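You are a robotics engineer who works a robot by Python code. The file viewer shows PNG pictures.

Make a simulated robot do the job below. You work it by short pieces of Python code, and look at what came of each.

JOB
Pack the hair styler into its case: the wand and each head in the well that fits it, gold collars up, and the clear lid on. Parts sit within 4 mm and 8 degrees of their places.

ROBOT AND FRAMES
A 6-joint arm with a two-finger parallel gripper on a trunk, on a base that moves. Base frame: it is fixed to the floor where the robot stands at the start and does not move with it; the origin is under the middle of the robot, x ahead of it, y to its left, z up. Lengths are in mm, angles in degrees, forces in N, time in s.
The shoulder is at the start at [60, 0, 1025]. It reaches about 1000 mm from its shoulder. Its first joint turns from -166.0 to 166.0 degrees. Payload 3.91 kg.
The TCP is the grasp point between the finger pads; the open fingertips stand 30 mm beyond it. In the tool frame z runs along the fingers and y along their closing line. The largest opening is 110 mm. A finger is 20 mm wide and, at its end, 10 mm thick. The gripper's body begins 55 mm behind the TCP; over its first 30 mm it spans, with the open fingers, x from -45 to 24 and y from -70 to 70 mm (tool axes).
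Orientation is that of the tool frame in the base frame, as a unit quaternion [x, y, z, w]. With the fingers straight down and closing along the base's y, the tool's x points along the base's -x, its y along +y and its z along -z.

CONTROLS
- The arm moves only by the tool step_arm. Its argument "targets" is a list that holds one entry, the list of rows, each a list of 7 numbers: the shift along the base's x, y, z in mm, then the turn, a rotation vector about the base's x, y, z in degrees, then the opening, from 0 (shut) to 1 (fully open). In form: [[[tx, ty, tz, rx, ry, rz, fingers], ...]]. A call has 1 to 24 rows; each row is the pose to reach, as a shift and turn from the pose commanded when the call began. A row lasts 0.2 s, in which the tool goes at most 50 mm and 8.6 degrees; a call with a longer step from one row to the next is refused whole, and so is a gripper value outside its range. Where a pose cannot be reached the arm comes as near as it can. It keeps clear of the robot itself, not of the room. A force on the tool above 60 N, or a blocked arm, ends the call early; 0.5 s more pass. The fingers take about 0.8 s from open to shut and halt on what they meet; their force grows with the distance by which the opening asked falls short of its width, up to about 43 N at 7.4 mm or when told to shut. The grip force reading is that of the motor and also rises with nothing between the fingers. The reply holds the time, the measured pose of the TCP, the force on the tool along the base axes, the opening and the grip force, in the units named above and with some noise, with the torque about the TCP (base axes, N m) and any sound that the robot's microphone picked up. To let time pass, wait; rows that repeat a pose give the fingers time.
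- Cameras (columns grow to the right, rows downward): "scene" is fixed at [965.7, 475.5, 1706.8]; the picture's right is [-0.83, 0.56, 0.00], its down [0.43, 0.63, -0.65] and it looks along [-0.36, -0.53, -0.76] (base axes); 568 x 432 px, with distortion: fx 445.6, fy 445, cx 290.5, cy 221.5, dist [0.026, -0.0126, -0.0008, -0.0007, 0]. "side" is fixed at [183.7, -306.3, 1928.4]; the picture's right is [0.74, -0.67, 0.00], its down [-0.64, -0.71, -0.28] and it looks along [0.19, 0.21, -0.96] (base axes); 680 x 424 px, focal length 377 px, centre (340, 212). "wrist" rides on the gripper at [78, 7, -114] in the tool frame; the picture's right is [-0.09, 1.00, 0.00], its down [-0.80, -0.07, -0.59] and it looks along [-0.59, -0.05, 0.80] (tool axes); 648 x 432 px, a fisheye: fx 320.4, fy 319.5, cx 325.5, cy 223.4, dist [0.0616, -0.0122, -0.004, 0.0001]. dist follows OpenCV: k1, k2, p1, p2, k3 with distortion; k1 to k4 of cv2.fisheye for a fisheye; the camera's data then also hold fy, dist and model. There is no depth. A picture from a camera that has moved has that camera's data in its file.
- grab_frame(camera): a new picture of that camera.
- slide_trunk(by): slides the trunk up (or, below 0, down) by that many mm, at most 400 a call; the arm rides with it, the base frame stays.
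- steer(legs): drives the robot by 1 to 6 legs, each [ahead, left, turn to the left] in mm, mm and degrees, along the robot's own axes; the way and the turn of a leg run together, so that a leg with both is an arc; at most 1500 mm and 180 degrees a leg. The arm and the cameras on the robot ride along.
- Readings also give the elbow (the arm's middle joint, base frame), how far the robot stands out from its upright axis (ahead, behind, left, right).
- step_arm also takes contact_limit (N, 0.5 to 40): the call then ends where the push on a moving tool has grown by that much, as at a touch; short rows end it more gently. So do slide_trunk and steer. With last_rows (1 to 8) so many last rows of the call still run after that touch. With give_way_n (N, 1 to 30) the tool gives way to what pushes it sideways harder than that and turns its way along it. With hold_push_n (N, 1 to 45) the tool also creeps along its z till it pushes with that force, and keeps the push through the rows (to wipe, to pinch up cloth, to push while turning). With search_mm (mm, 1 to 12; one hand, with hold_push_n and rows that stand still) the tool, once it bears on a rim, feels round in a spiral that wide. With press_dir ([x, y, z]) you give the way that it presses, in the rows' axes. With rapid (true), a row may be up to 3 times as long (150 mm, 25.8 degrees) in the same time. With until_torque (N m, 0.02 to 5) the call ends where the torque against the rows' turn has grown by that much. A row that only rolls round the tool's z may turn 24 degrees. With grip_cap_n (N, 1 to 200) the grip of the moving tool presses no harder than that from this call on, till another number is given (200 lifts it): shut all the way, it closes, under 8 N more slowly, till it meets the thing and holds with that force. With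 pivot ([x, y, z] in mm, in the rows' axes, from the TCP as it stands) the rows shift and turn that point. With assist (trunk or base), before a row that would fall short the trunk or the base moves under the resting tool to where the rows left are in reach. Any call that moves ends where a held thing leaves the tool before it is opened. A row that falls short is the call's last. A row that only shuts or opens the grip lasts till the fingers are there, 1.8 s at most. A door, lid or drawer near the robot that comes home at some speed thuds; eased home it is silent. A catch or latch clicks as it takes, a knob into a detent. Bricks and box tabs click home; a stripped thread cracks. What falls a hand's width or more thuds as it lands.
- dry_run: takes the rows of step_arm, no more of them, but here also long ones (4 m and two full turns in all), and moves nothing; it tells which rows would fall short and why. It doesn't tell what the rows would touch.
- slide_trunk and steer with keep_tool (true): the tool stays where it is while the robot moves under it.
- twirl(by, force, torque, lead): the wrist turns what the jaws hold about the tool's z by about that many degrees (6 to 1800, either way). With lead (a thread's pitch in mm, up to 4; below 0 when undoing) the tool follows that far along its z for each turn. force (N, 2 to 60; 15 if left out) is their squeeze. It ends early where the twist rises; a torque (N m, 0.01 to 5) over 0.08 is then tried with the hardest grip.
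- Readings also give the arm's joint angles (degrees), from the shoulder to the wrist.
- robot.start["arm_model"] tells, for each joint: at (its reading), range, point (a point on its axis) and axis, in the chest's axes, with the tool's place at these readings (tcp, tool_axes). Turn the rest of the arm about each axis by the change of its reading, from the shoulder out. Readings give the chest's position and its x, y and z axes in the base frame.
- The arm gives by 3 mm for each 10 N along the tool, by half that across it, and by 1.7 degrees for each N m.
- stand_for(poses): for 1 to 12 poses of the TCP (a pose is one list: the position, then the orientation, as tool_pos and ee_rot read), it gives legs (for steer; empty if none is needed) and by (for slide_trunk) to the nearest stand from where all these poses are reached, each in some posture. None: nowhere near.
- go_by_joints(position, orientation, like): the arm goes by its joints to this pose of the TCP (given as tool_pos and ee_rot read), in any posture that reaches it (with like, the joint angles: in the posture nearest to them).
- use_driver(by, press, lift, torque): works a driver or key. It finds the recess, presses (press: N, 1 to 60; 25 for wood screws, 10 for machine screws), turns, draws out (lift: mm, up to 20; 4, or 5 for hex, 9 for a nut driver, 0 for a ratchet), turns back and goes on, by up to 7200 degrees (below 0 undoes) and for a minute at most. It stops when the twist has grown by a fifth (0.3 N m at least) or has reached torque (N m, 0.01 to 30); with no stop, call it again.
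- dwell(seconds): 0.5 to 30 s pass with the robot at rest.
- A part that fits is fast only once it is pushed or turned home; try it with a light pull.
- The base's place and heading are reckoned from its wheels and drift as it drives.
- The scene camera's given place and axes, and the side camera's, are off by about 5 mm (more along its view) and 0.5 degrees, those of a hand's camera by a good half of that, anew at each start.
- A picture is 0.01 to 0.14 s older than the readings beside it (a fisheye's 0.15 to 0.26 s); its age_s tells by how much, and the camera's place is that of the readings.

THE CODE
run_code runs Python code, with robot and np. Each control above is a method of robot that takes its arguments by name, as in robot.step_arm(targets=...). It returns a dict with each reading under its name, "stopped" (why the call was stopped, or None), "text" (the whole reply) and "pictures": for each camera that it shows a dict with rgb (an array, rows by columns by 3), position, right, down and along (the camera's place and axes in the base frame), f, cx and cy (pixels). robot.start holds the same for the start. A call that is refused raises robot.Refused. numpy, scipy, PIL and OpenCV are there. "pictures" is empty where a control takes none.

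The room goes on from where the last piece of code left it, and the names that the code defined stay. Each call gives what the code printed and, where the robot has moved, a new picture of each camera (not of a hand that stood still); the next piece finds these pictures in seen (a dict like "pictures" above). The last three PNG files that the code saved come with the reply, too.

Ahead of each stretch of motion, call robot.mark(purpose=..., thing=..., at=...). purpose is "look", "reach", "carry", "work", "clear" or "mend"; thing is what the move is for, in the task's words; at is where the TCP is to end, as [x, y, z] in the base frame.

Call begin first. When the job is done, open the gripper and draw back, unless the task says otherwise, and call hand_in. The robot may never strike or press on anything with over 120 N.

Request:
begin()

```text
The code runs in /workdir/runs/start0.
time_s: 0.0
tool_pos: [348.8, 157.9, 1082.3]
ee_rot: [0.0, 1.0, 0.0, -0.001]
wrist_force: [-0.1, 0.2, -0.3]
ft_torque: [0.01, 0.0, -0.02]
finger_gap: 110.0
gripper_force: 0.1
joint angles: [-40.1, 6.8, 0.0, 103.4, 0.0, 69.8, 40.1]
elbow: [63.1, 0.9, 1456.8]
trunk travel left (down, up): [-440.0, 100.0]
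robot x, y, heading: [2.6, -1.7, -0.1]
stands out: [399.0, 280.0, 280.0, 280.0]
chest position: [-0.6, 0.2, 1025.1]
chest axes: [[1.0, 0.0, -0.0001], [0.0, 1.0, -0.0004], [0.0001, 0.0004, 1.0]]
at 0 s; pictures: scene, wrist, side
```

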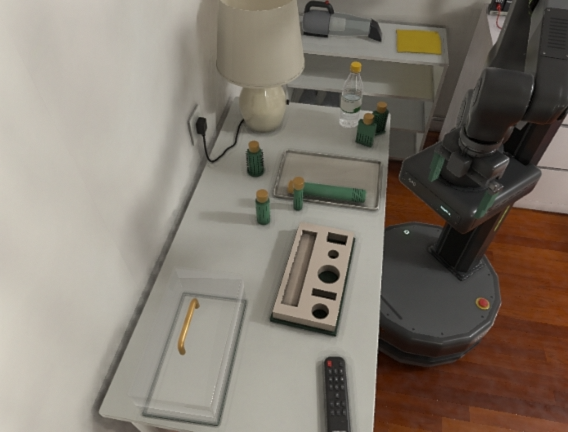

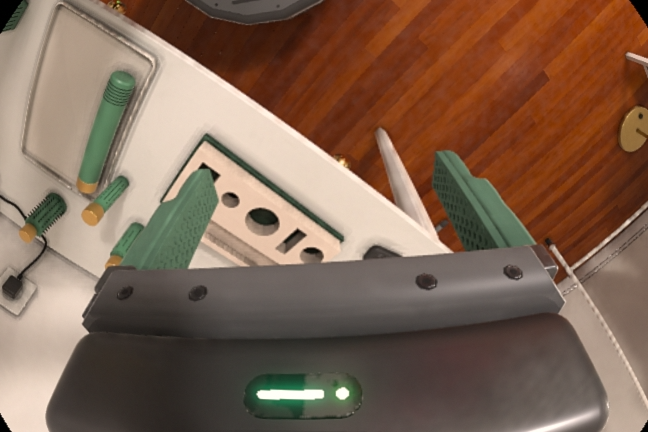

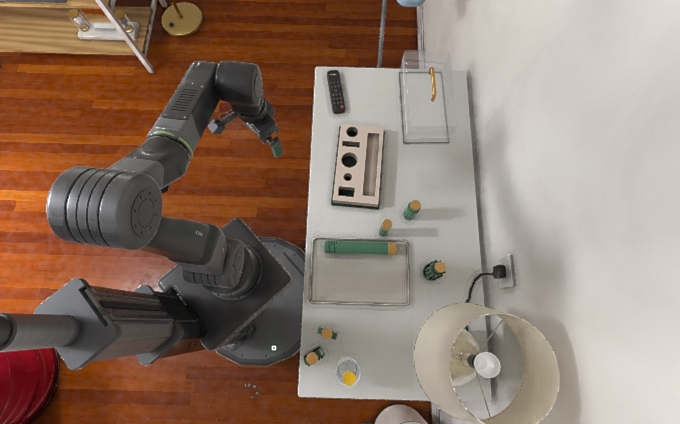

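```python
import cv2, numpy as np
from PIL import Image
print(robot.start.keys())
print(robot.start['text'])
print(robot.start['arm_model'])
P=robot.start['pictures']
for k,v in P.items():
    print(k,{a:(b if a!='rgb' else b.shape) for a,b in v.items()})
def crop(pic,x0,y0,x1,y1,s,name,grid=None):
    im=pic['rgb'] if isinstance(pic,dict) else pic
    c=np.ascontiguousarray(im[y0:y1,x0:x1])
    c=cv2.resize(c,None,fx=s,fy=s,interpolation=cv2.INTER_CUBIC)
    if grid:
        for x in range((x0//grid+1)*grid,x1,grid):
            X=int((x-x0+0.5)*s); cv2.line(c,(X,0),(X,8),(255,0,0),1); cv2.putText(c,str(x),(X-12,20),cv2.FONT_HERSHEY_SIMPLEX,0.4,(255,0,0),1)
        for y in range((y0//grid+1)*grid,y1,grid):
            Y=int((y-y0+0.5)*s); cv2.line(c,(0,Y),(8,Y),(255,0,0),1); cv2.putText(c,str(y),(10,Y+4),cv2.FONT_HERSHEY_SIMPLEX,0.4,(255,0,0),1)
    Image.fromarray(c).save(name)
crop(P['scene'],220,80,420,350,5,'a.png',20)
crop(P['side'],290,100,470,400,4,'b.png',20)
crop(P['wrist'],0,0,400,300,3,'c.png',20)
```

```text
dict_keys(['stopped', 'text', 'time_s', 'tool_pos', 'ee_rot', 'wrist_force', 'ft_torque', 'finger_gap', 'gripper_force', 'joint angles', 'elbow', 'trunk travel left (down, up)', 'robot x, y, heading', 'stands out', 'chest position', 'chest axes', 'pictures', 'arm_model'])
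time_s: 0.0
tool_pos: [348.8, 157.9, 1082.3]
ee_rot: [0.0, 1.0, 0.0, -0.001]
wrist_force: [-0.1, 0.2, -0.3]
ft_torque: [0.01, 0.0, -0.02]
finger_gap: 110.0
gripper_force: 0.1
joint angles: [-40.1, 6.8, 0.0, 103.4, 0.0, 69.8, 40.1]
elbow: [63.1, 0.9, 1456.8]
trunk travel left (down, up): [-440.0, 100.0]
robot x, y, heading: [2.6, -1.7, -0.1]
stands out: [399.0, 280.0, 280.0, 280.0]
chest position: [-0.6, 0.2, 1025.1]
chest axes: [[1.0, 0.0, -0.0001], [0.0, 1.0, -0.0004], [0.0001, 0.0004, 1.0]]
{'at': [-40.06, 6.8, 0.0, 103.35, 0.0, 69.84, 40.05], 'range': [[-164.0, 164.0], [-84.0, 118.0], [0.0, 0.0], [2.0, 152.0], [-164.0, 164.0], [-115.0, 115.0], [-172.0, 172.0]], 'point': [[59.9, -0.3, -179.9], [59.9, -0.4, 0.1], [71.6, 9.4, 128.2], [60.8, 0.2, 433.0], [130.4, 58.8, 346.4], [348.2, 156.9, 262.1], [348.2, 156.9, 192.1]], 'axis': [[0.0001, 0.0004, -1.0], [-0.6436, 0.7654, 0.0002], [0.0, 0.0, 0.0], [-0.6436, 0.7654, 0.0002], [0.7186, 0.6043, -0.3442], [-0.6436, 0.7654, 0.0003], [0.0001, 0.0005, -1.0]], 'slides': [False, False, False, False, False, False, False], 'tcp': [348.3, 157.0, 57.1], 'tool_axes': [[-1.0, -0.0001, -0.0001], [-0.0001, 1.0, 0.0005], [0.0001, 0.0005, -1.0]]}
scene {'position': array([ 965.7,  475.5, 1706.8]), 'right': array([-0.8283,  0.5603,  0.    ]), 'down': array([ 0.4279,  0.6326, -0.6455]), 'along': array([-0.3617, -0.5347, -0.7638]), 'f': 445.6, 'cx': 290.5, 'cy': 221.5, 'fy': 445.0, 'dist': array([ 0.026 , -0.0126, -0.0008, -0.0007,  0.    ]), 'model': 'radial', 'age_s': 0.016, 'rgb': (432, 568, 3)}
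wrist {'position': array([ 271.3,  164.1, 1196.4]), 'right': array([ 8.700e-02,  9.962e-01, -1.000e-04]), 'down': array([ 0.8012, -0.0699,  0.5943]), 'along': array([ 0.592 , -0.0518, -0.8042]), 'f': 320.4, 'cx': 325.5, 'cy': 223.4, 'fy': 319.5, 'dist': array([ 0.0616, -0.0122, -0.004 ,  0.0001]), 'model': 'fisheye', 'age_s': 0.174, 'rgb': (432, 648, 3)}
side {'position': array([ 183.7, -306.3, 1928.4]), 'right': array([ 0.7406, -0.6719,  0.    ]), 'down': array([-0.6443, -0.7101, -0.2839]), 'along': array([ 0.1908,  0.2102, -0.9589]), 'f': 376.8, 'cx': 340.0, 'cy': 212.0, 'age_s': 0.02, 'rgb': (424, 680, 3)}
at 0 s; pictures: a.png, b.png, c.png
```

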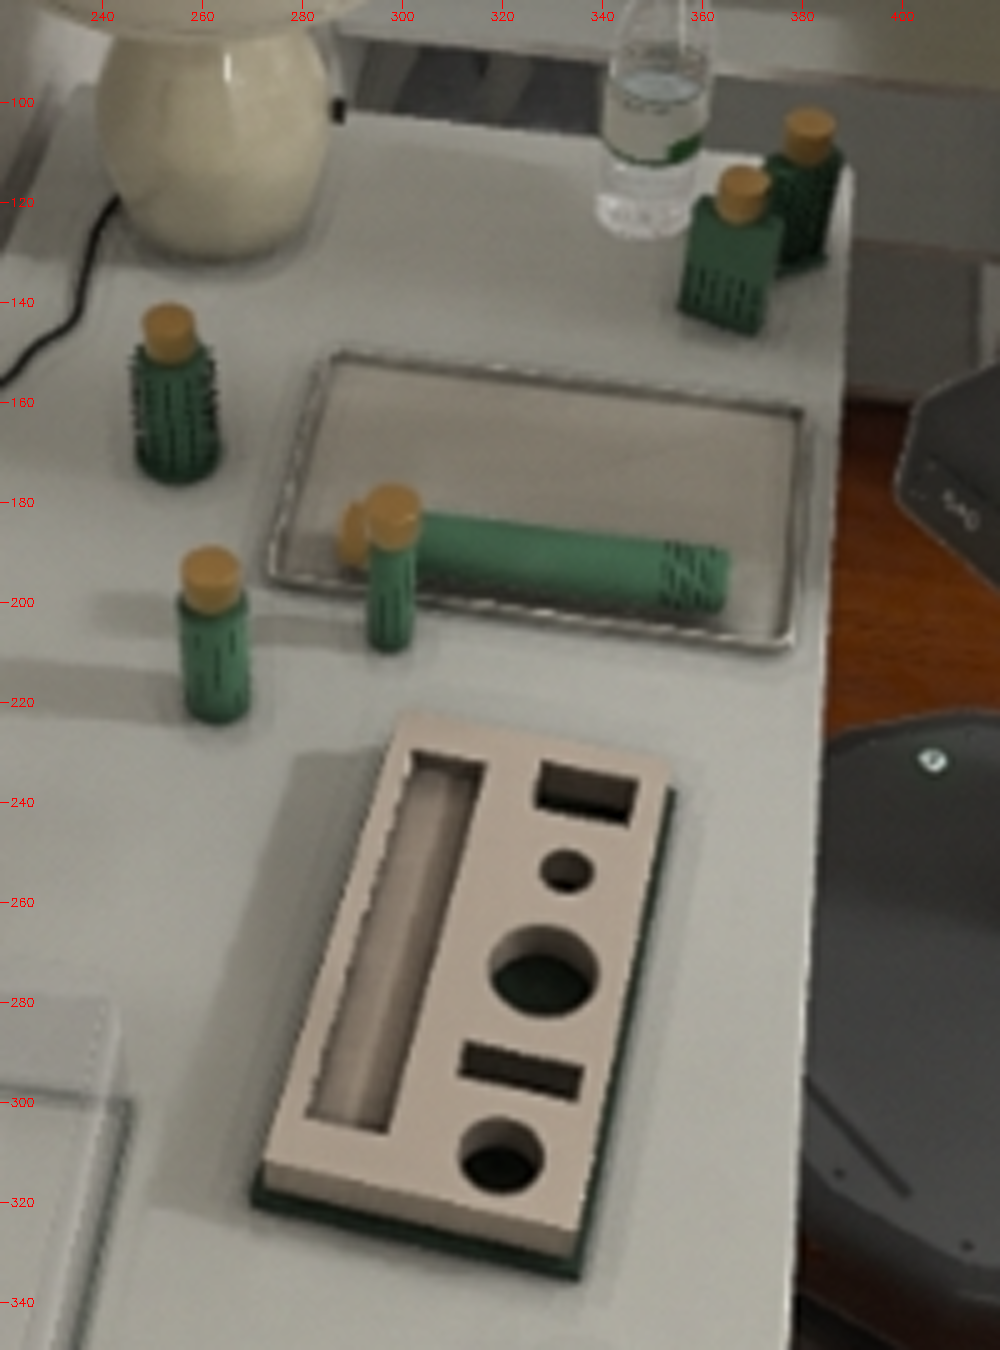

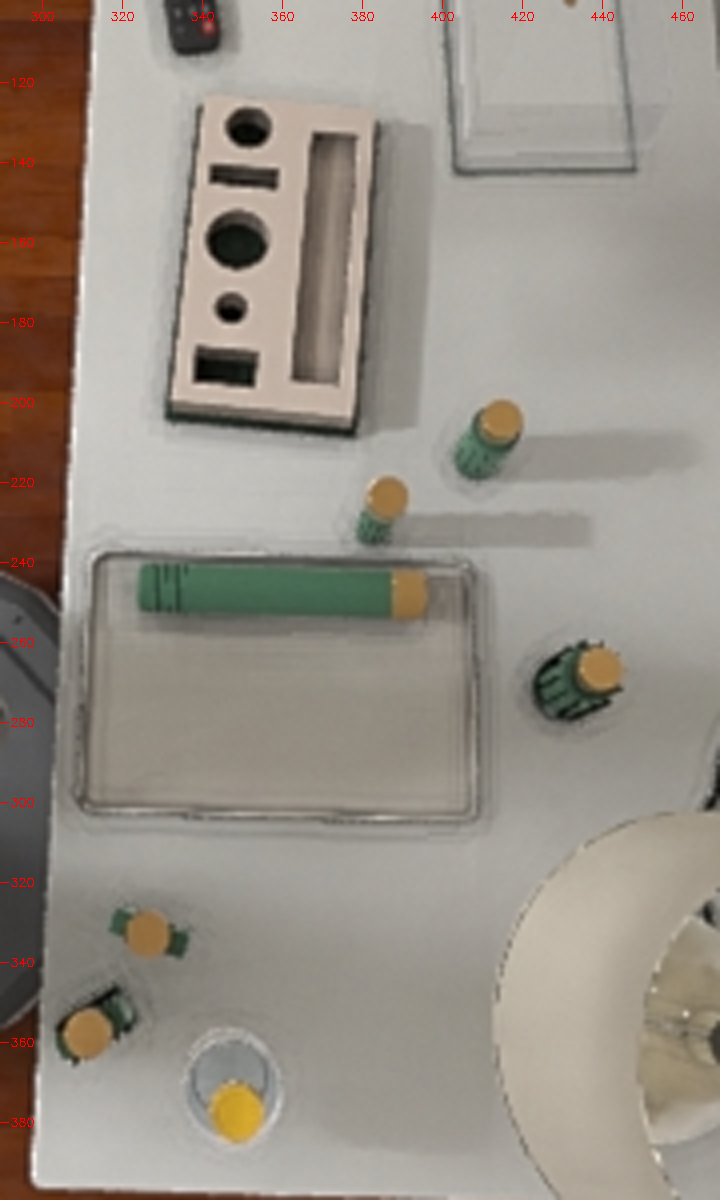

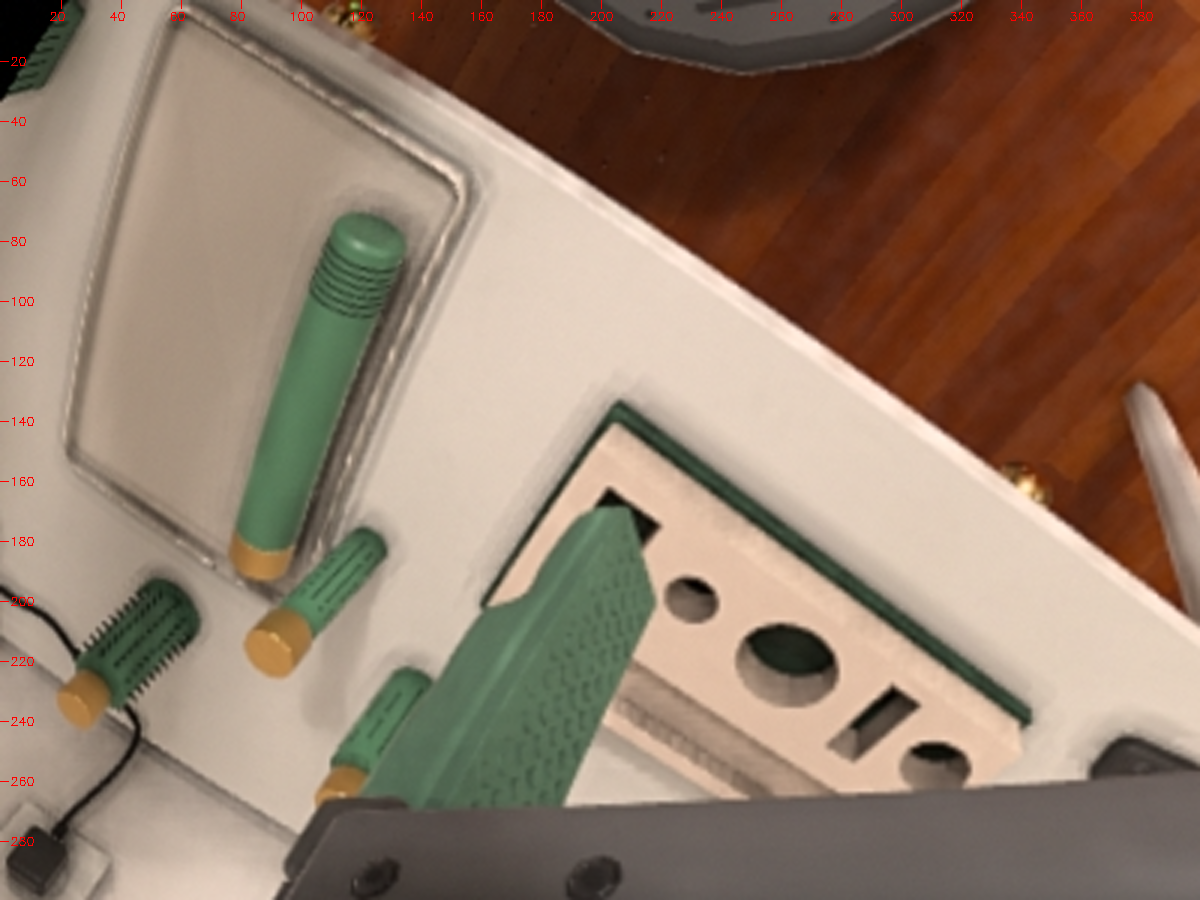

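```python
def grab(cam,n=1):
    L=[]
    for i in range(n):
        r=robot.grab_frame(camera=cam); p=r['pictures'][cam]; L.append(p['rgb'].astype(np.float32))
    p=dict(p); p['rgb']=np.clip(np.mean(L,0)+0.5,0,255).astype(np.uint8); p['r']={k:v for k,v in r.items() if k!='pictures'}
    return p
S0=grab('scene',8); D0=grab('side',8); W0=grab('wrist',6)
print(W0['r']['text'])
def Rc(p): return np.array([p['right'],p['down'],p['along']])
def proj(p,X):
    X=np.atleast_2d(np.array(X,float)); c=(X-p['position'])@Rc(p).T
    x=c[:,0]/c[:,2]; y=c[:,1]/c[:,2]
    m=p.get('model'); fy=p.get('fy',p['f'])
    if m=='radial':
        k1,k2,p1,p2,k3=p['dist']; r2=x*x+y*y; g=1+k1*r2+k2*r2**2+k3*r2**3
        x,y=x*g+2*p1*x*y+p2*(r2+2*x*x), y*g+p1*(r2+2*y*y)+2*p2*x*y
    elif m=='fisheye':
        rr=np.hypot(c[:,0],c[:,1]); th=np.arctan2(rr,c[:,2]); k=p['dist']
        td=th*(1+k[0]*th**2+k[1]*th**4+k[2]*th**6+k[3]*th**8); s=td/np.maximum(rr,1e-9)
        x,y=c[:,0]*s,c[:,1]*s
    return np.stack([p['f']*x+p['cx'],fy*y+p['cy']],1)
def ray(p,uv):
    uv=np.atleast_2d(np.array(uv,float)); fy=p.get('fy',p['f'])
    x=(uv[:,0]-p['cx'])/p['f']; y=(uv[:,1]-p['cy'])/fy; m=p.get('model')
    if m=='radial':
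        k1,k2,p1,p2,k3=p['dist']; x0,y0=x.copy(),y.copy()
        for i in range(20):
            r2=x*x+y*y; g=1+k1*r2+k2*r2**2+k3*r2**3
            x,y=(x0-2*p1*x*y-p2*(r2+2*x*x))/g,(y0-p1*(r2+2*y*y)-2*p2*x*y)/g
        d=np.stack([x,y,np.ones_like(x)],1)
    elif m=='fisheye':
        td=np.hypot(x,y); th=td.copy(); k=p['dist']
        for i in range(30): th=td/(1+k[0]*th**2+k[1]*th**4+k[2]*th**6+k[3]*th**8)
        s=np.sin(th)/np.maximum(td,1e-9); d=np.stack([x*s,y*s,np.cos(th)],1)
    else: d=np.stack([x,y,np.ones_like(x)],1)
    d=d@Rc(p); return d/np.linalg.norm(d,axis=1)[:,None]
def onz(p,uv,z):
    d=ray(p,uv); t=(z-p['position'][2])/d[:,2]; return p['position']+d*t[:,None]
def tri(obs):
    A=np.zeros((3,3));b=np.zeros(3)
    for p,uv in obs:
        d=ray(p,uv)[0]; M=np.eye(3)-np.outer(d,d); A+=M; b+=M@p['position']
    X=np.linalg.solve(A,b)
    return X,[np.round(proj(p,X)[0]-uv,1) for p,uv in obs]
np.set_printoptions(precision=1,suppress=True,linewidth=150)
crop(S0,255,210,370,345,9,'a.png',10)
crop(D0,320,115,430,245,9,'b.png',10)
crop(W0,150,120,360,280,6,'c.png',10)
```

```text
taken
at 0 s; pictures: a.png, b.png, c.png
```

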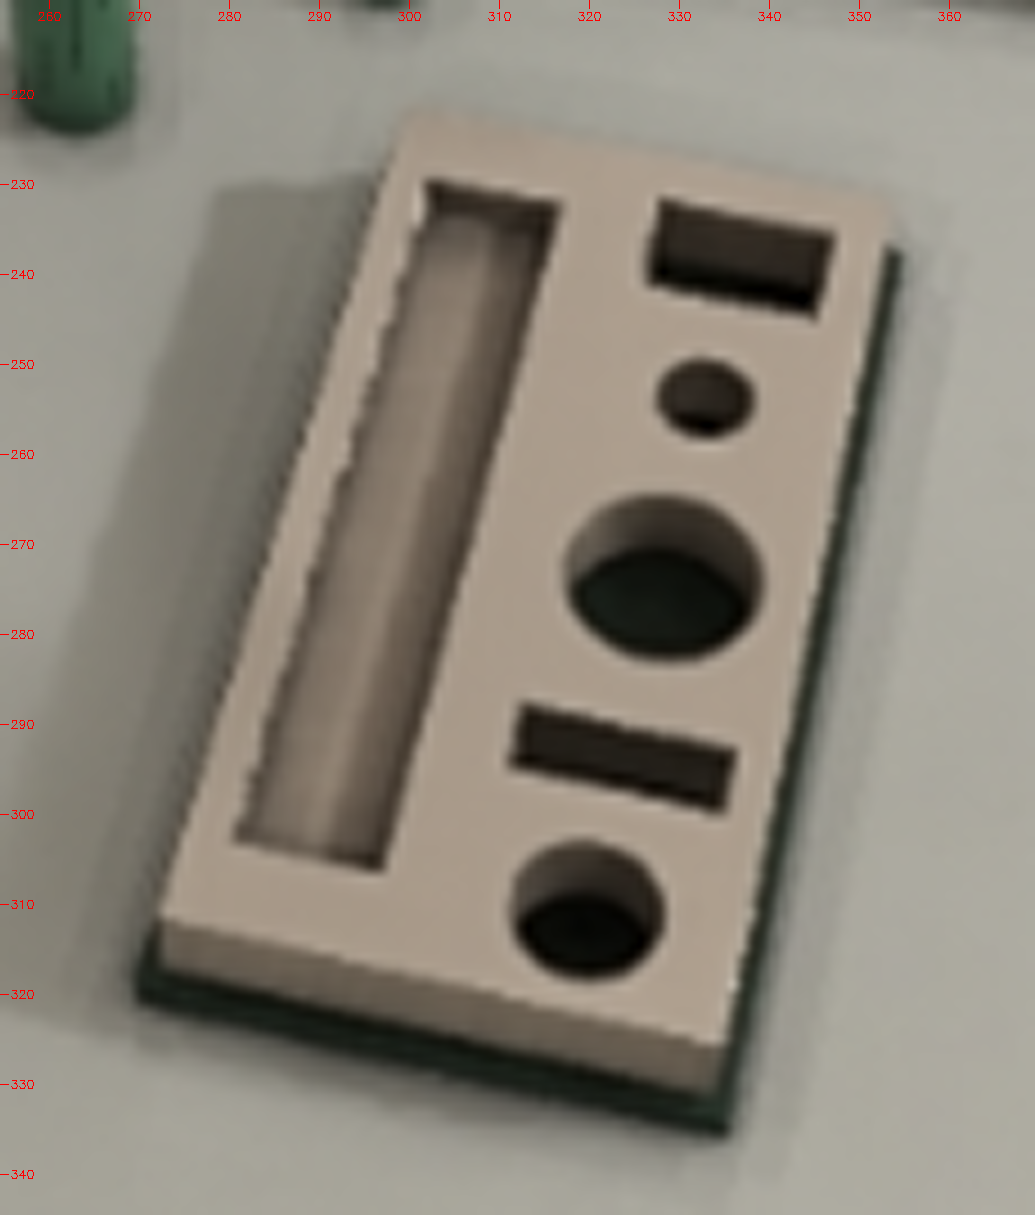

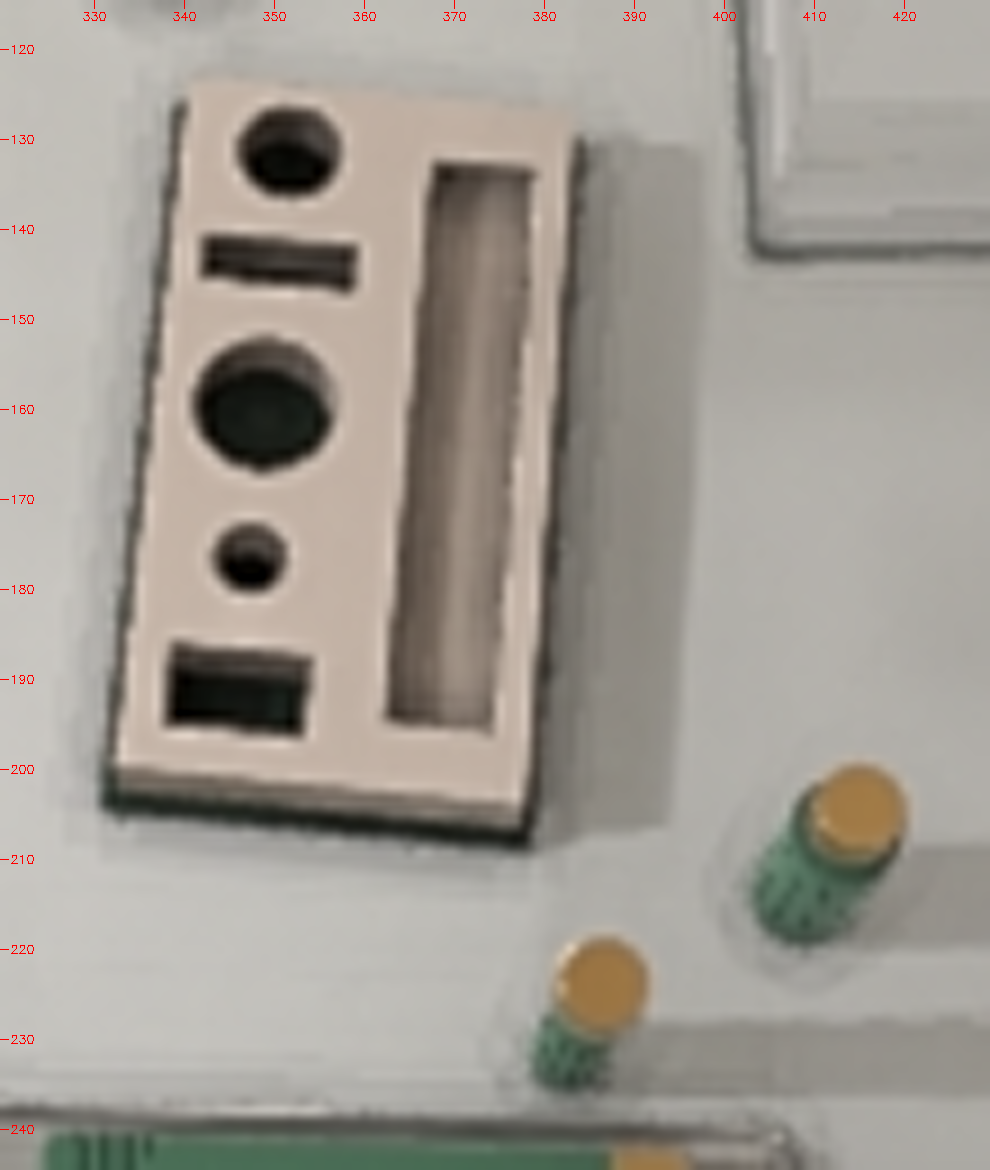

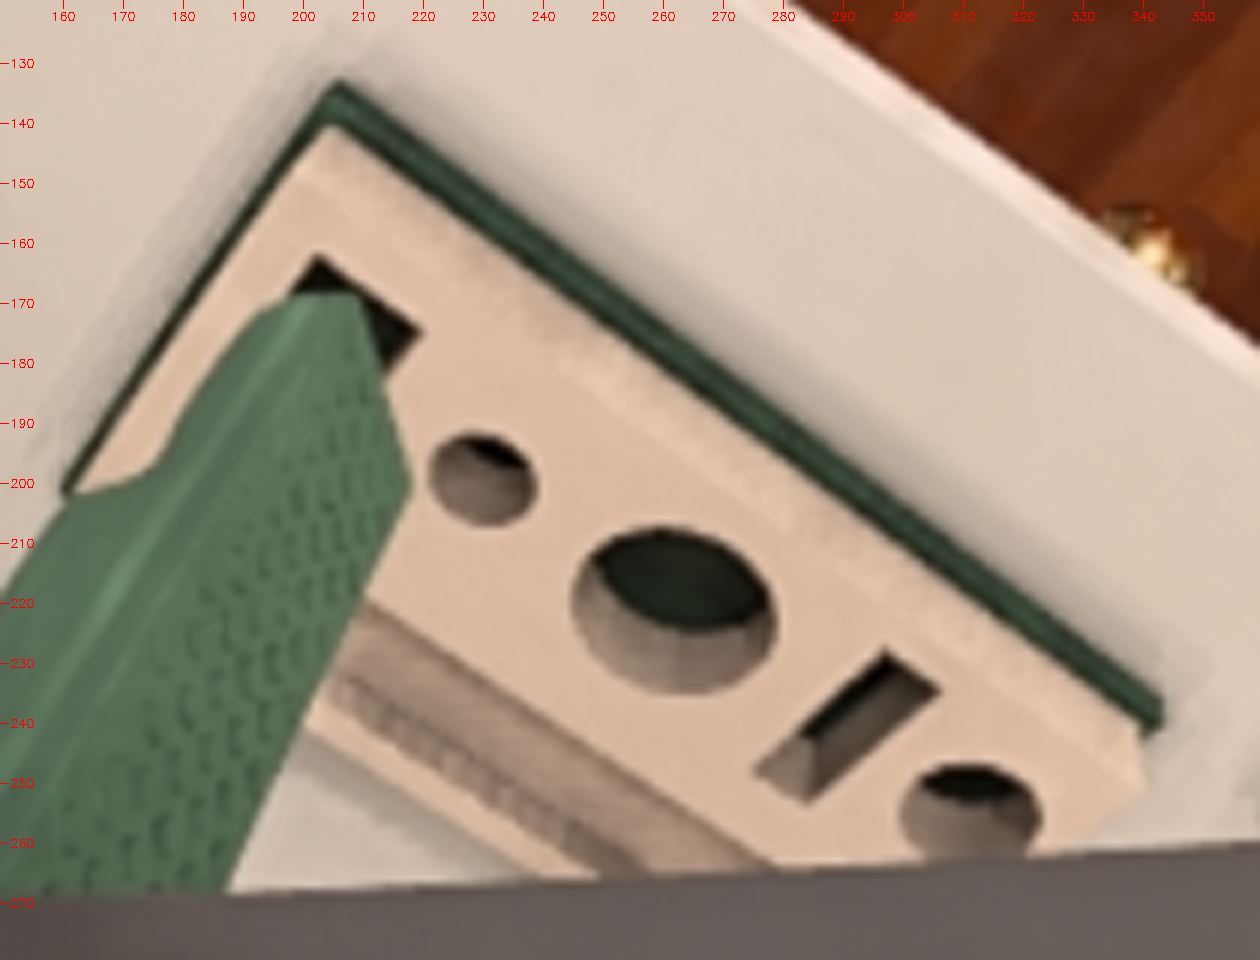

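```python
crop(S0,235,90,400,235,7,'a.png',10)
crop(D0,295,225,455,400,7,'b.png',10)
crop(W0,0,50,160,280,6,'c.png',10)
```

```text
at 0 s; pictures: a.png, b.png, c.png
```

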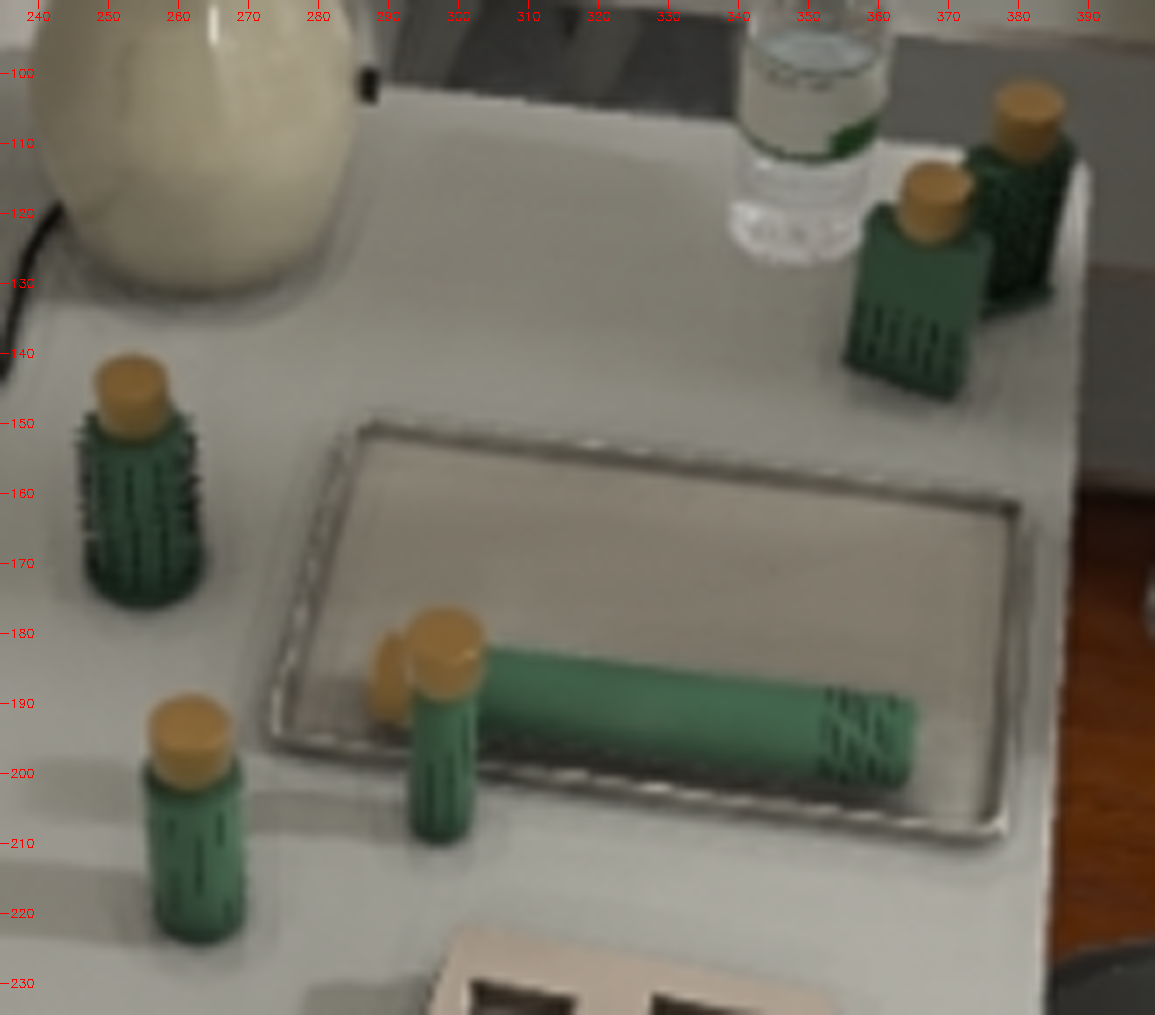

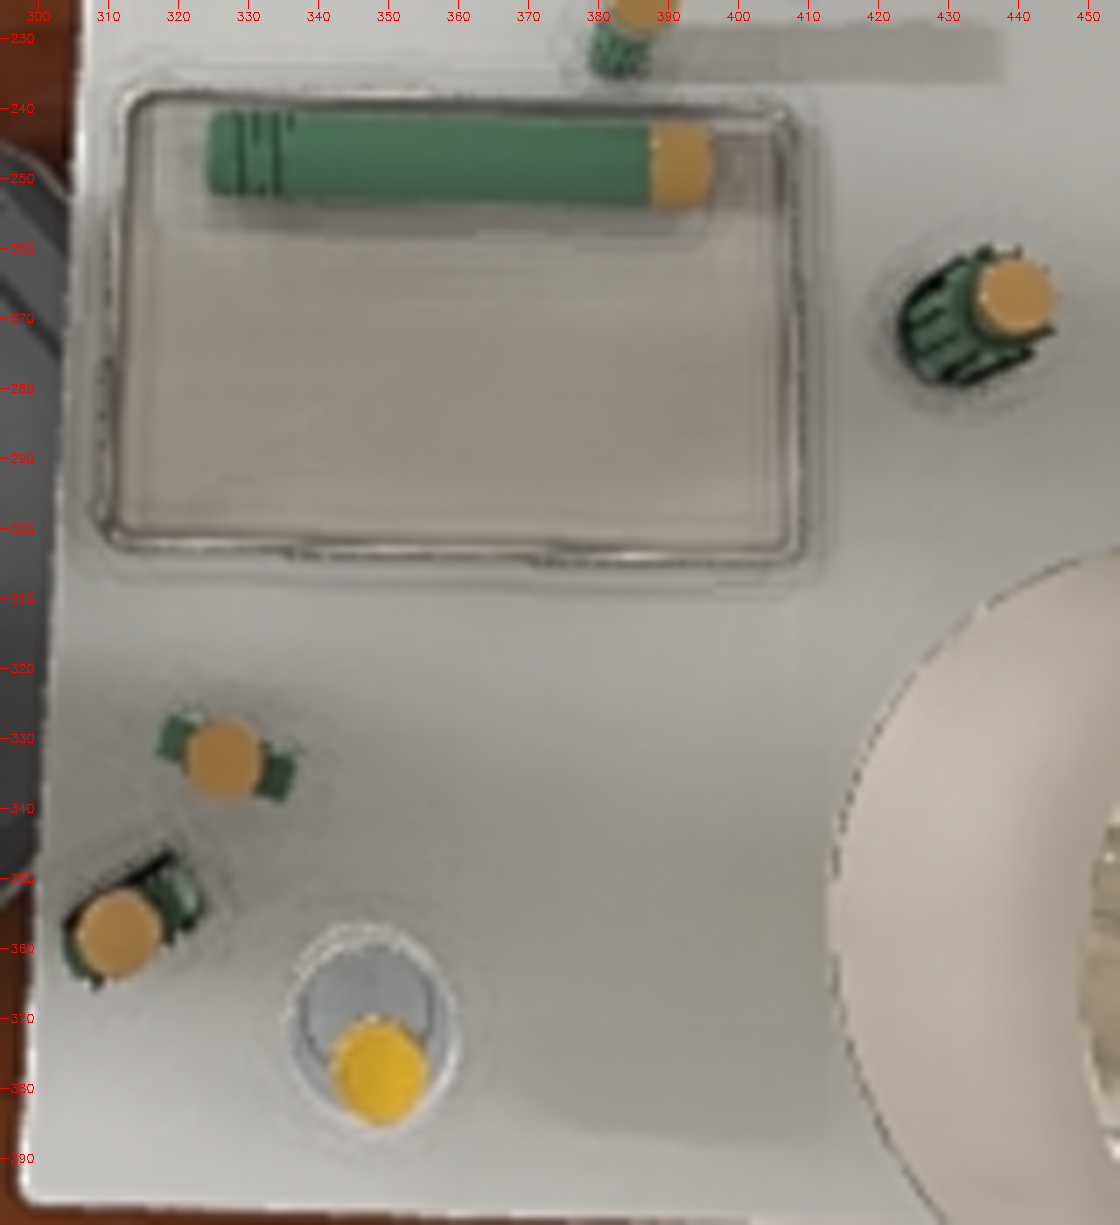

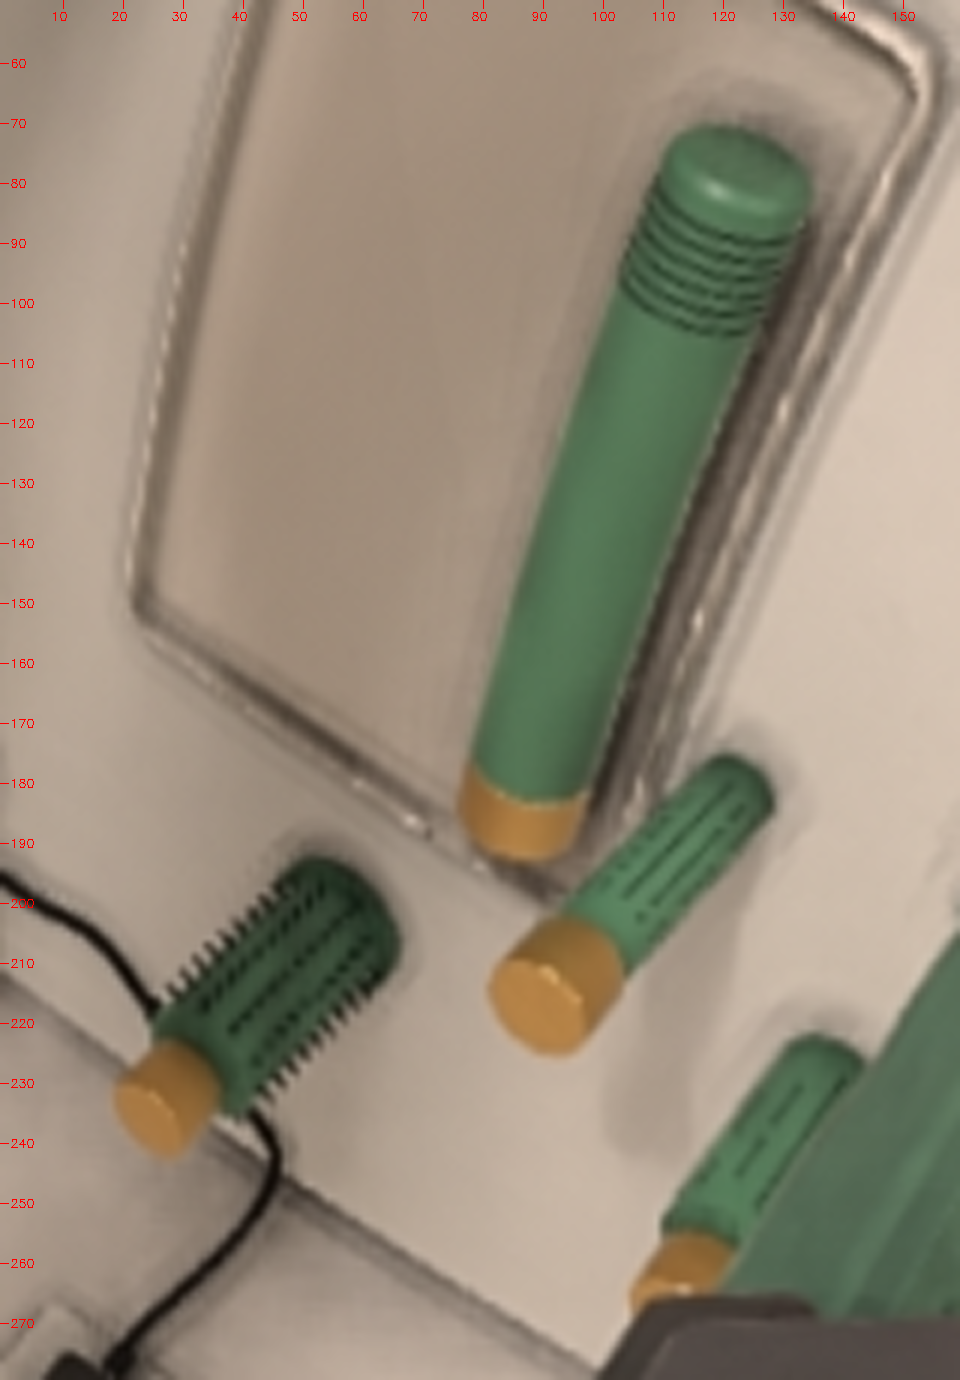

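```python
crop(S0,100,255,270,432,7,'a.png',10)
crop(D0,380,35,480,160,9,'b.png',10)
crop(D0,0,0,680,424,2,'c.png',50)
```

```text
at 0 s; pictures: a.png, b.png, c.png
```

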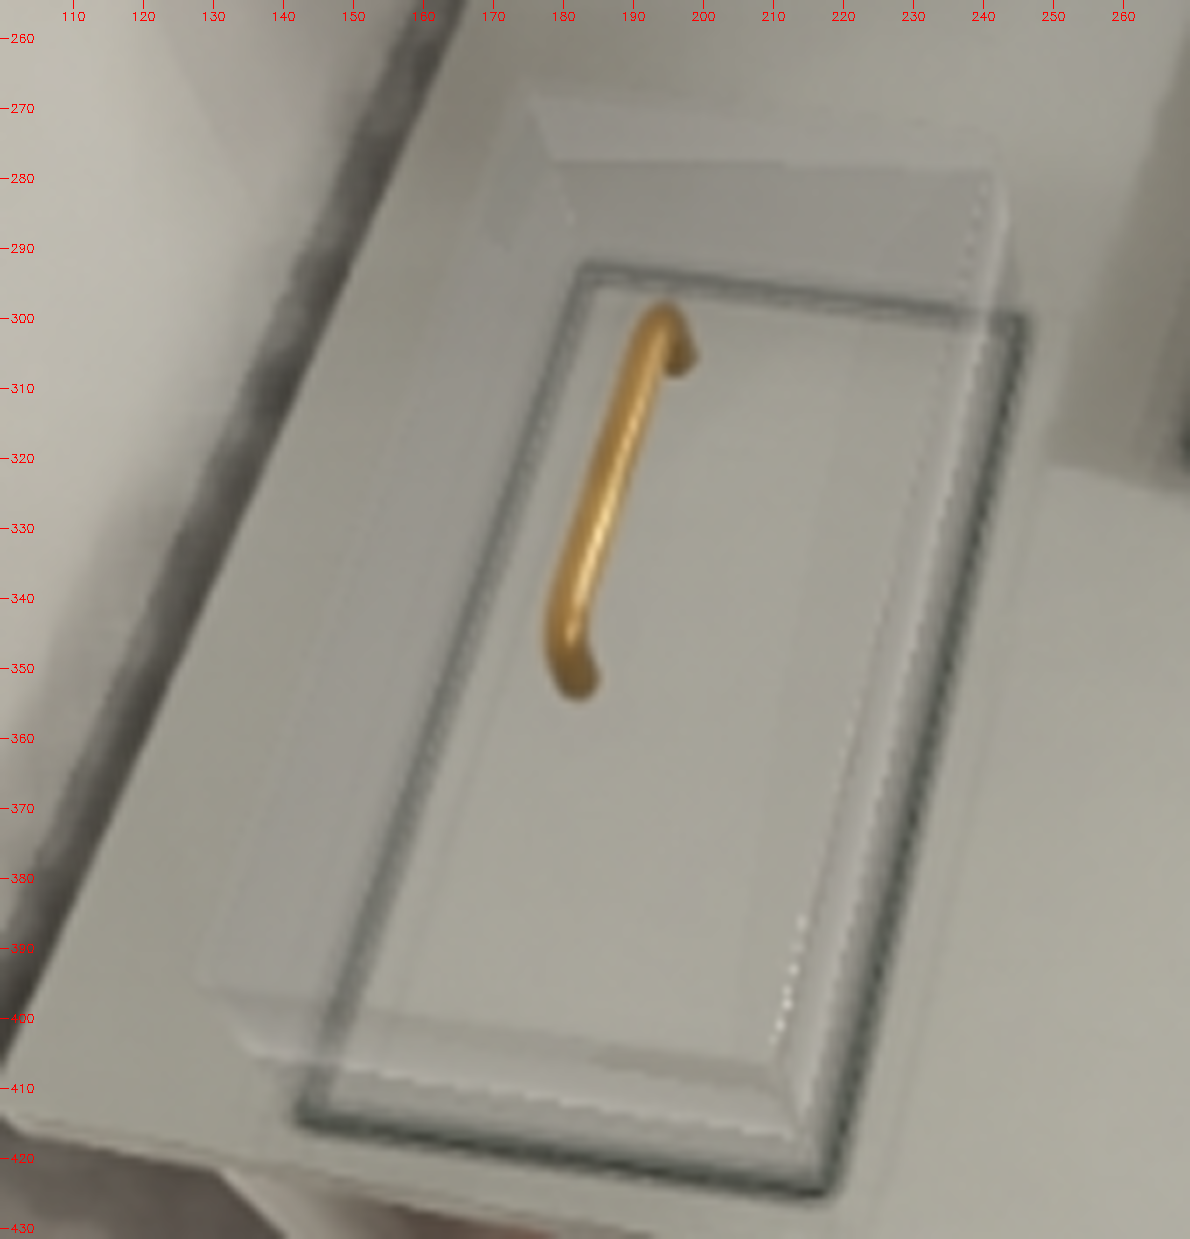

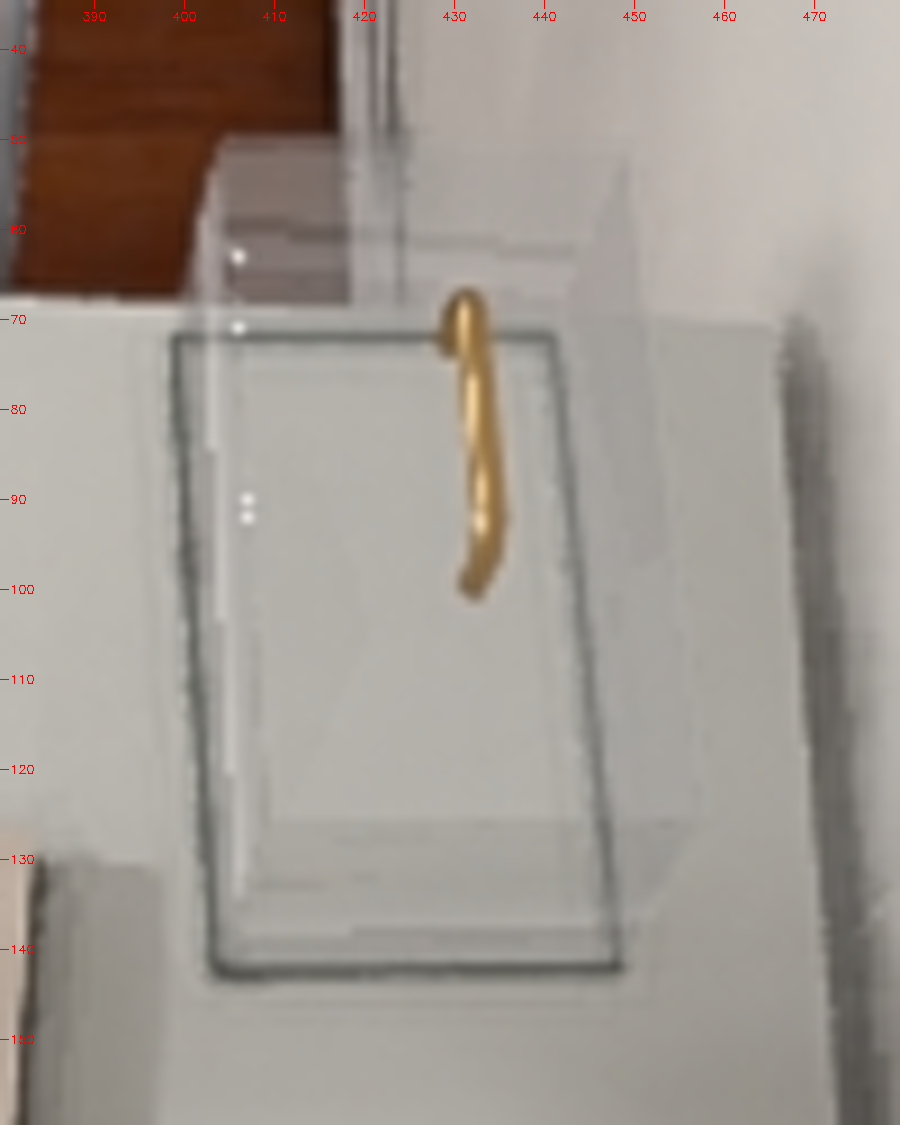

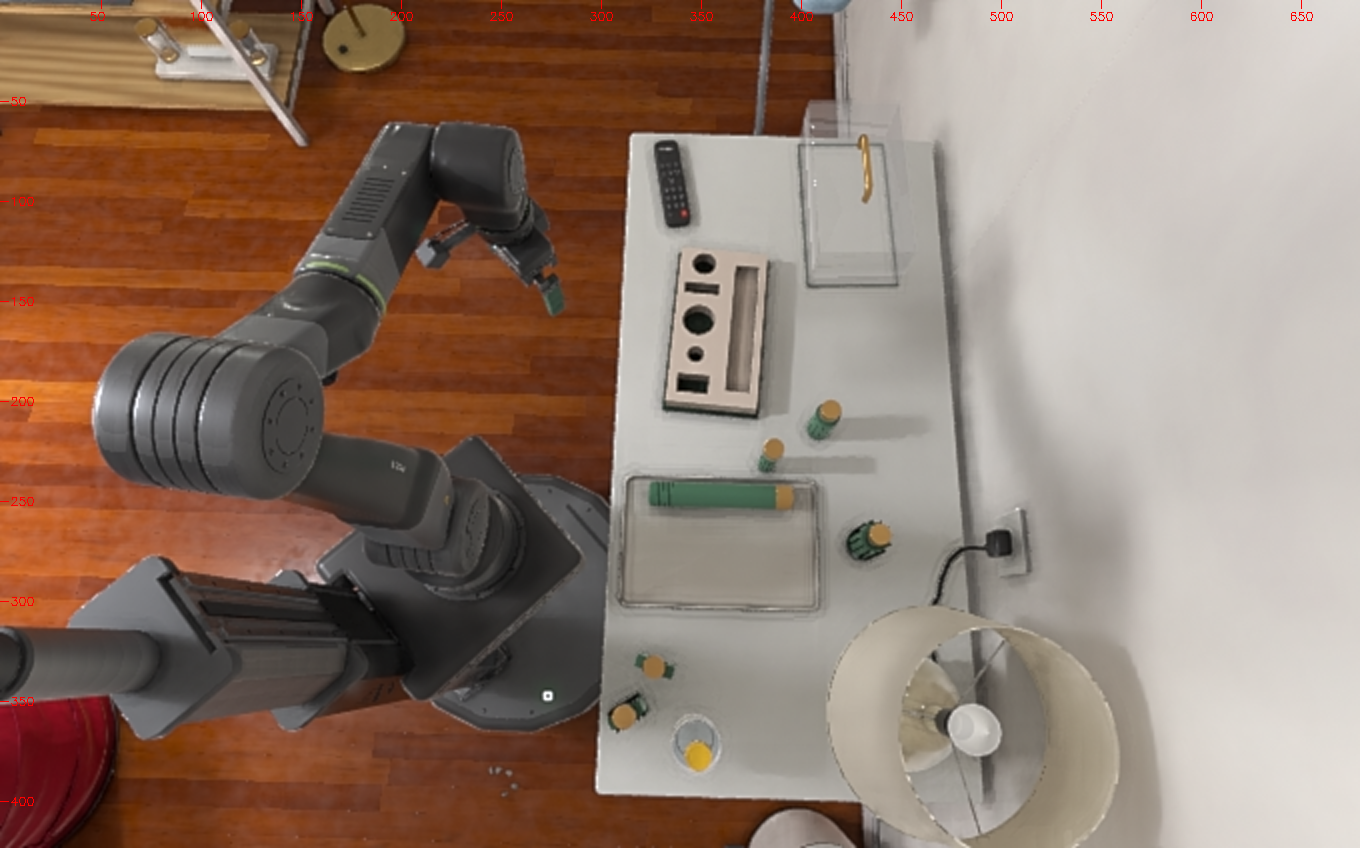

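```python
def px(x0,y0,s): return lambda X,Y: np.array([x0+X/s-0.5,y0+Y/s-0.5])
s=px(255,210,9); d=px(320,115,9); w=px(150,120,6)
s2=px(235,90,7); d2=px(295,225,7); w2=px(0,50,6); s3=px(100,255,7); d3=px(380,35,9)
F={
'small':dict(S=s(705.5,398),D=d(250,557),W=w(483,479)),
'large':dict(S=s(664,578),D=d(264,404),W=w(674,611)),
'med':dict(S=s(587,911),D=d(290,152),W=w(971,817)),
'slot1':dict(S=s(738,748),D=d(200,280),W=w(886,650)),
'slot2':dict(S=s(724,815),D=d(203,235),W=w(941,690)),
'slot3':dict(S=s(508,767),D=d(358,245),W=w(807,804)),
'slot4':dict(S=s(521,701),D=d(355,293),W=w(752,771)),
'rect1':dict(S=s(836,232),D=d(164,726),W=w(318,254)),
'rect2':dict(S=s(817,321),D=d(171,642),W=w(423,332)),
'rect3':dict(S=s(646,284),D=d(313,655)),
'rect4':dict(S=s(660,198),D=d(305,738)),
'tr1':dict(S=s(562,202),D=d(385,720)),
'tr2':dict(S=s(384,872),D=d(433,161)),
'tr3':dict(S=s(233,840),D=d(535,167)),
'tr4':dict(S=s(427,179),D=d(492,730)),
'hS':dict(S=s2(445,635),D=d(604,985),W=w2(538,1010)),
'hM':dict(S=s2(190,724),D=d(861,809)),
'hL':dict(S=s2(131,379),D=d2(1019,295),W=w2(151,1118)),
'hF':dict(S=s2(938,184),D=d2(224,760)),
'hP':dict(S=s2(1030,103),D=d2(117,935)),
'bot':dict(S=np.array([356,65.5]),D=d2(380,1075)),
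'lid1':dict(S=s3(1025,318),D=d3(216,973)),
'lid2':dict(S=s3(832,1192),D=d3(175,338)),
'lid3':dict(S=s3(302,1118),D=d3(551,337)),
'lid4':dict(S=s3(585,268),D=d3(620,967)),
'hd1':dict(S=s3(678,357),D=d3(473,585)),
'hd2':dict(S=s3(578,680),D=d3(452,342)),
}
C={'S':S0,'D':D0,'W':W0}
for k,v in F.items():
    X,e=tri([(C[c],uv) for c,uv in v.items()]); X2,_=tri([(C[c],uv) for c,uv in v.items() if c!='W'])
    print(k,X,X2,e)
```

```text
small [505.8   2.5 809.4] [508.3   2.9 815. ] [array([4.4, 1.3]), array([2.5, 1.3]), array([-0.2,  3.1])]
large [550.2  42.4 808. ] [552.5  43.  813.5] [array([4.6, 1.3]), array([2.7, 1.3]), array([0.2, 2.8])]
med [626.3 110.3 807.3] [627.9 110.8 812.5] [array([4.7, 1.3]), array([2.8, 1.2]), array([0.4, 2.2])]
slot1 [566.4  94.6 808.1] [568.2  94.7 813. ] [array([4.5, 1.3]), array([2.6, 1.2]), array([-0.1,  2.4])]
slot2 [580.6 107.4 807. ] [582.1 107.7 811.1] [array([4.7, 1.1]), array([2.8, 1. ]), array([0.2, 1.9])]
slot3 [618.6  65.8 807.4] [620.5  66.6 813.2] [array([4.6, 1.4]), array([2.7, 1.3]), array([0.4, 2.6])]
slot4 [604.6  52.5 808.3] [606.4  52.9 814. ] [array([4.6, 1.5]), array([2.7, 1.2]), array([0. , 2.6])]
rect1 [440.5 -22.7 810.1] [442.9 -23.  815.4] [array([4. , 1.4]), array([2.2, 1.1]), array([-1. ,  3.1])]
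rect2 [463.7  -1.8 809.4] [466.1  -1.6 814.1] [array([4.1, 1.1]), array([2.4, 1.2]), array([-0.3,  2.9])]
rect3 [499.  -38.3 815.4] [499.  -38.3 815.4] [array([3.3, 0.5]), array([2.7, 0.1])]
rect4 [476.7 -59.7 816.1] [476.7 -59.7 816.1] [array([3.7, 0.5]), array([3.1, 0.1])]
tr1 [501.4 -73.5 817.2] [501.4 -73.5 817.2] [array([3.6, 0.6]), array([3., 0.])]
tr2 [664.1  73.4 812.7] [664.1  73.4 812.7] [array([4.2, 0.7]), array([ 2.9, -0. ])]
tr3 [690.3  45.8 814. ] [690.3  45.8 814. ] [array([4.5, 0.8]), array([ 3.2, -0.1])]
tr4 [ 527.5 -101.5  816.5] [ 527.5 -101.5  816.5] [array([4. , 0.7]), array([ 3.4, -0. ])]
hS [ 471.7 -200.4  877.5] [ 473.7 -199.7  883.8] [array([4., 2.]), array([2.8, 1.1]), array([-0.9,  3.2])]
hM [ 577.  -213.3  883.6] [ 577.  -213.3  883.6] [array([3.8, 0.9]), array([ 3.5, -0.2])]
hL [ 495.1 -389.4  877.9] [ 497.7 -386.8  887.3] [array([3.9, 2.7]), array([2.8, 1.6]), array([-0.8,  3.8])]
hF [ 146.5 -305.3  888.9] [ 146.5 -305.3  888.9] [array([2.4, 0.2]), array([2.8, 0.1])]
hP [  76.9 -325.   891.1] [  76.9 -325.   891.1] [array([2.5, 0.2]), array([3. , 0.1])]
bot [ 122.7 -412.9  992.8] [ 122.7 -412.9  992.8] [array([2.1, 0.3]), array([2.8, 0.1])]
lid1 [743.1 -23.7 778.4] [743.1 -23.7 778.4] [array([4.3, 0.9]), array([ 3.1, -0.3])]
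lid2 [928.9 185.8 776.5] [928.9 185.8 776.5] [array([4.9, 0.9]), array([ 2.8, -0.3])]
lid3 [1042.2   85.3  777.4] [1042.2   85.3  777.4] [array([5.8, 1.1]), array([ 3.3, -0.8])]
lid4 [ 857.6 -123.5  779.4] [ 857.6 -123.5  779.4] [array([4.5, 1.1]), array([ 3.3, -0.6])]
hd1 [860.8  -6.3 893.7] [860.8  -6.3 893.7] [array([4.9, 1.2]), array([ 3.4, -0.6])]
hd2 [927.5  68.  893.3] [927.5  68.  893.3] [array([5.3, 1.2]), array([ 3.3, -0.6])]
at 0 s; pictures: none, as the robot has not moved
```

```python
from scipy.spatial.transform import Rotation as Rot
print(W0['r'])
def over(pic,x0,y0,x1,y1,s,name,polys=(),pts=(),grid=10,gamma=1.0):
    im=pic['rgb']
    if gamma!=1: im=(255*(im/255.)**gamma).astype(np.uint8)
    crop(im,x0,y0,x1,y1,s,name,grid); c=np.array(Image.open(name))
    for pl in polys:
        uv=(proj(pic,pl)-[x0,y0]+0.5)*s
        cv2.polylines(c,[np.round(uv*16).astype(np.int32)],False,(0,255,255),1,cv2.LINE_AA,4)
    for q in pts:
        uv=(proj(pic,q)[0]-[x0,y0]+0.5)*s
        cv2.circle(c,tuple(np.round(uv).astype(int).tolist()),2,(255,0,255),-1)
    Image.fromarray(c).save(name)
def fingers(pos,q,gap):
    R=Rot.from_quat(q).as_matrix(); out=[]
    for sg in(-1,1):
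        a=np.array([[-10,gap/2,30],[10,gap/2,30],[10,gap/2+10,30],[-10,gap/2+10,30],[-10,gap/2,30],[-10,gap/2,0],[10,gap/2,0],[10,gap/2,30]],float); a[:,1]*=sg
        out.append(a@R.T+pos)
    return out
st=robot.start
fg=fingers(np.array(st['tool_pos']),st['ee_rot'],110)
over(S0,410,120,530,250,8,'a.png',fg,gamma=0.7)
over(D0,200,80,300,170,10,'b.png',fg,gamma=0.7)
over(W0,100,120,560,300,3,'c.png',fg)
```

```text
{'stopped': None, 'text': 'taken', 'taken': ''}
at 0 s; pictures: a.png, b.png, c.png
```

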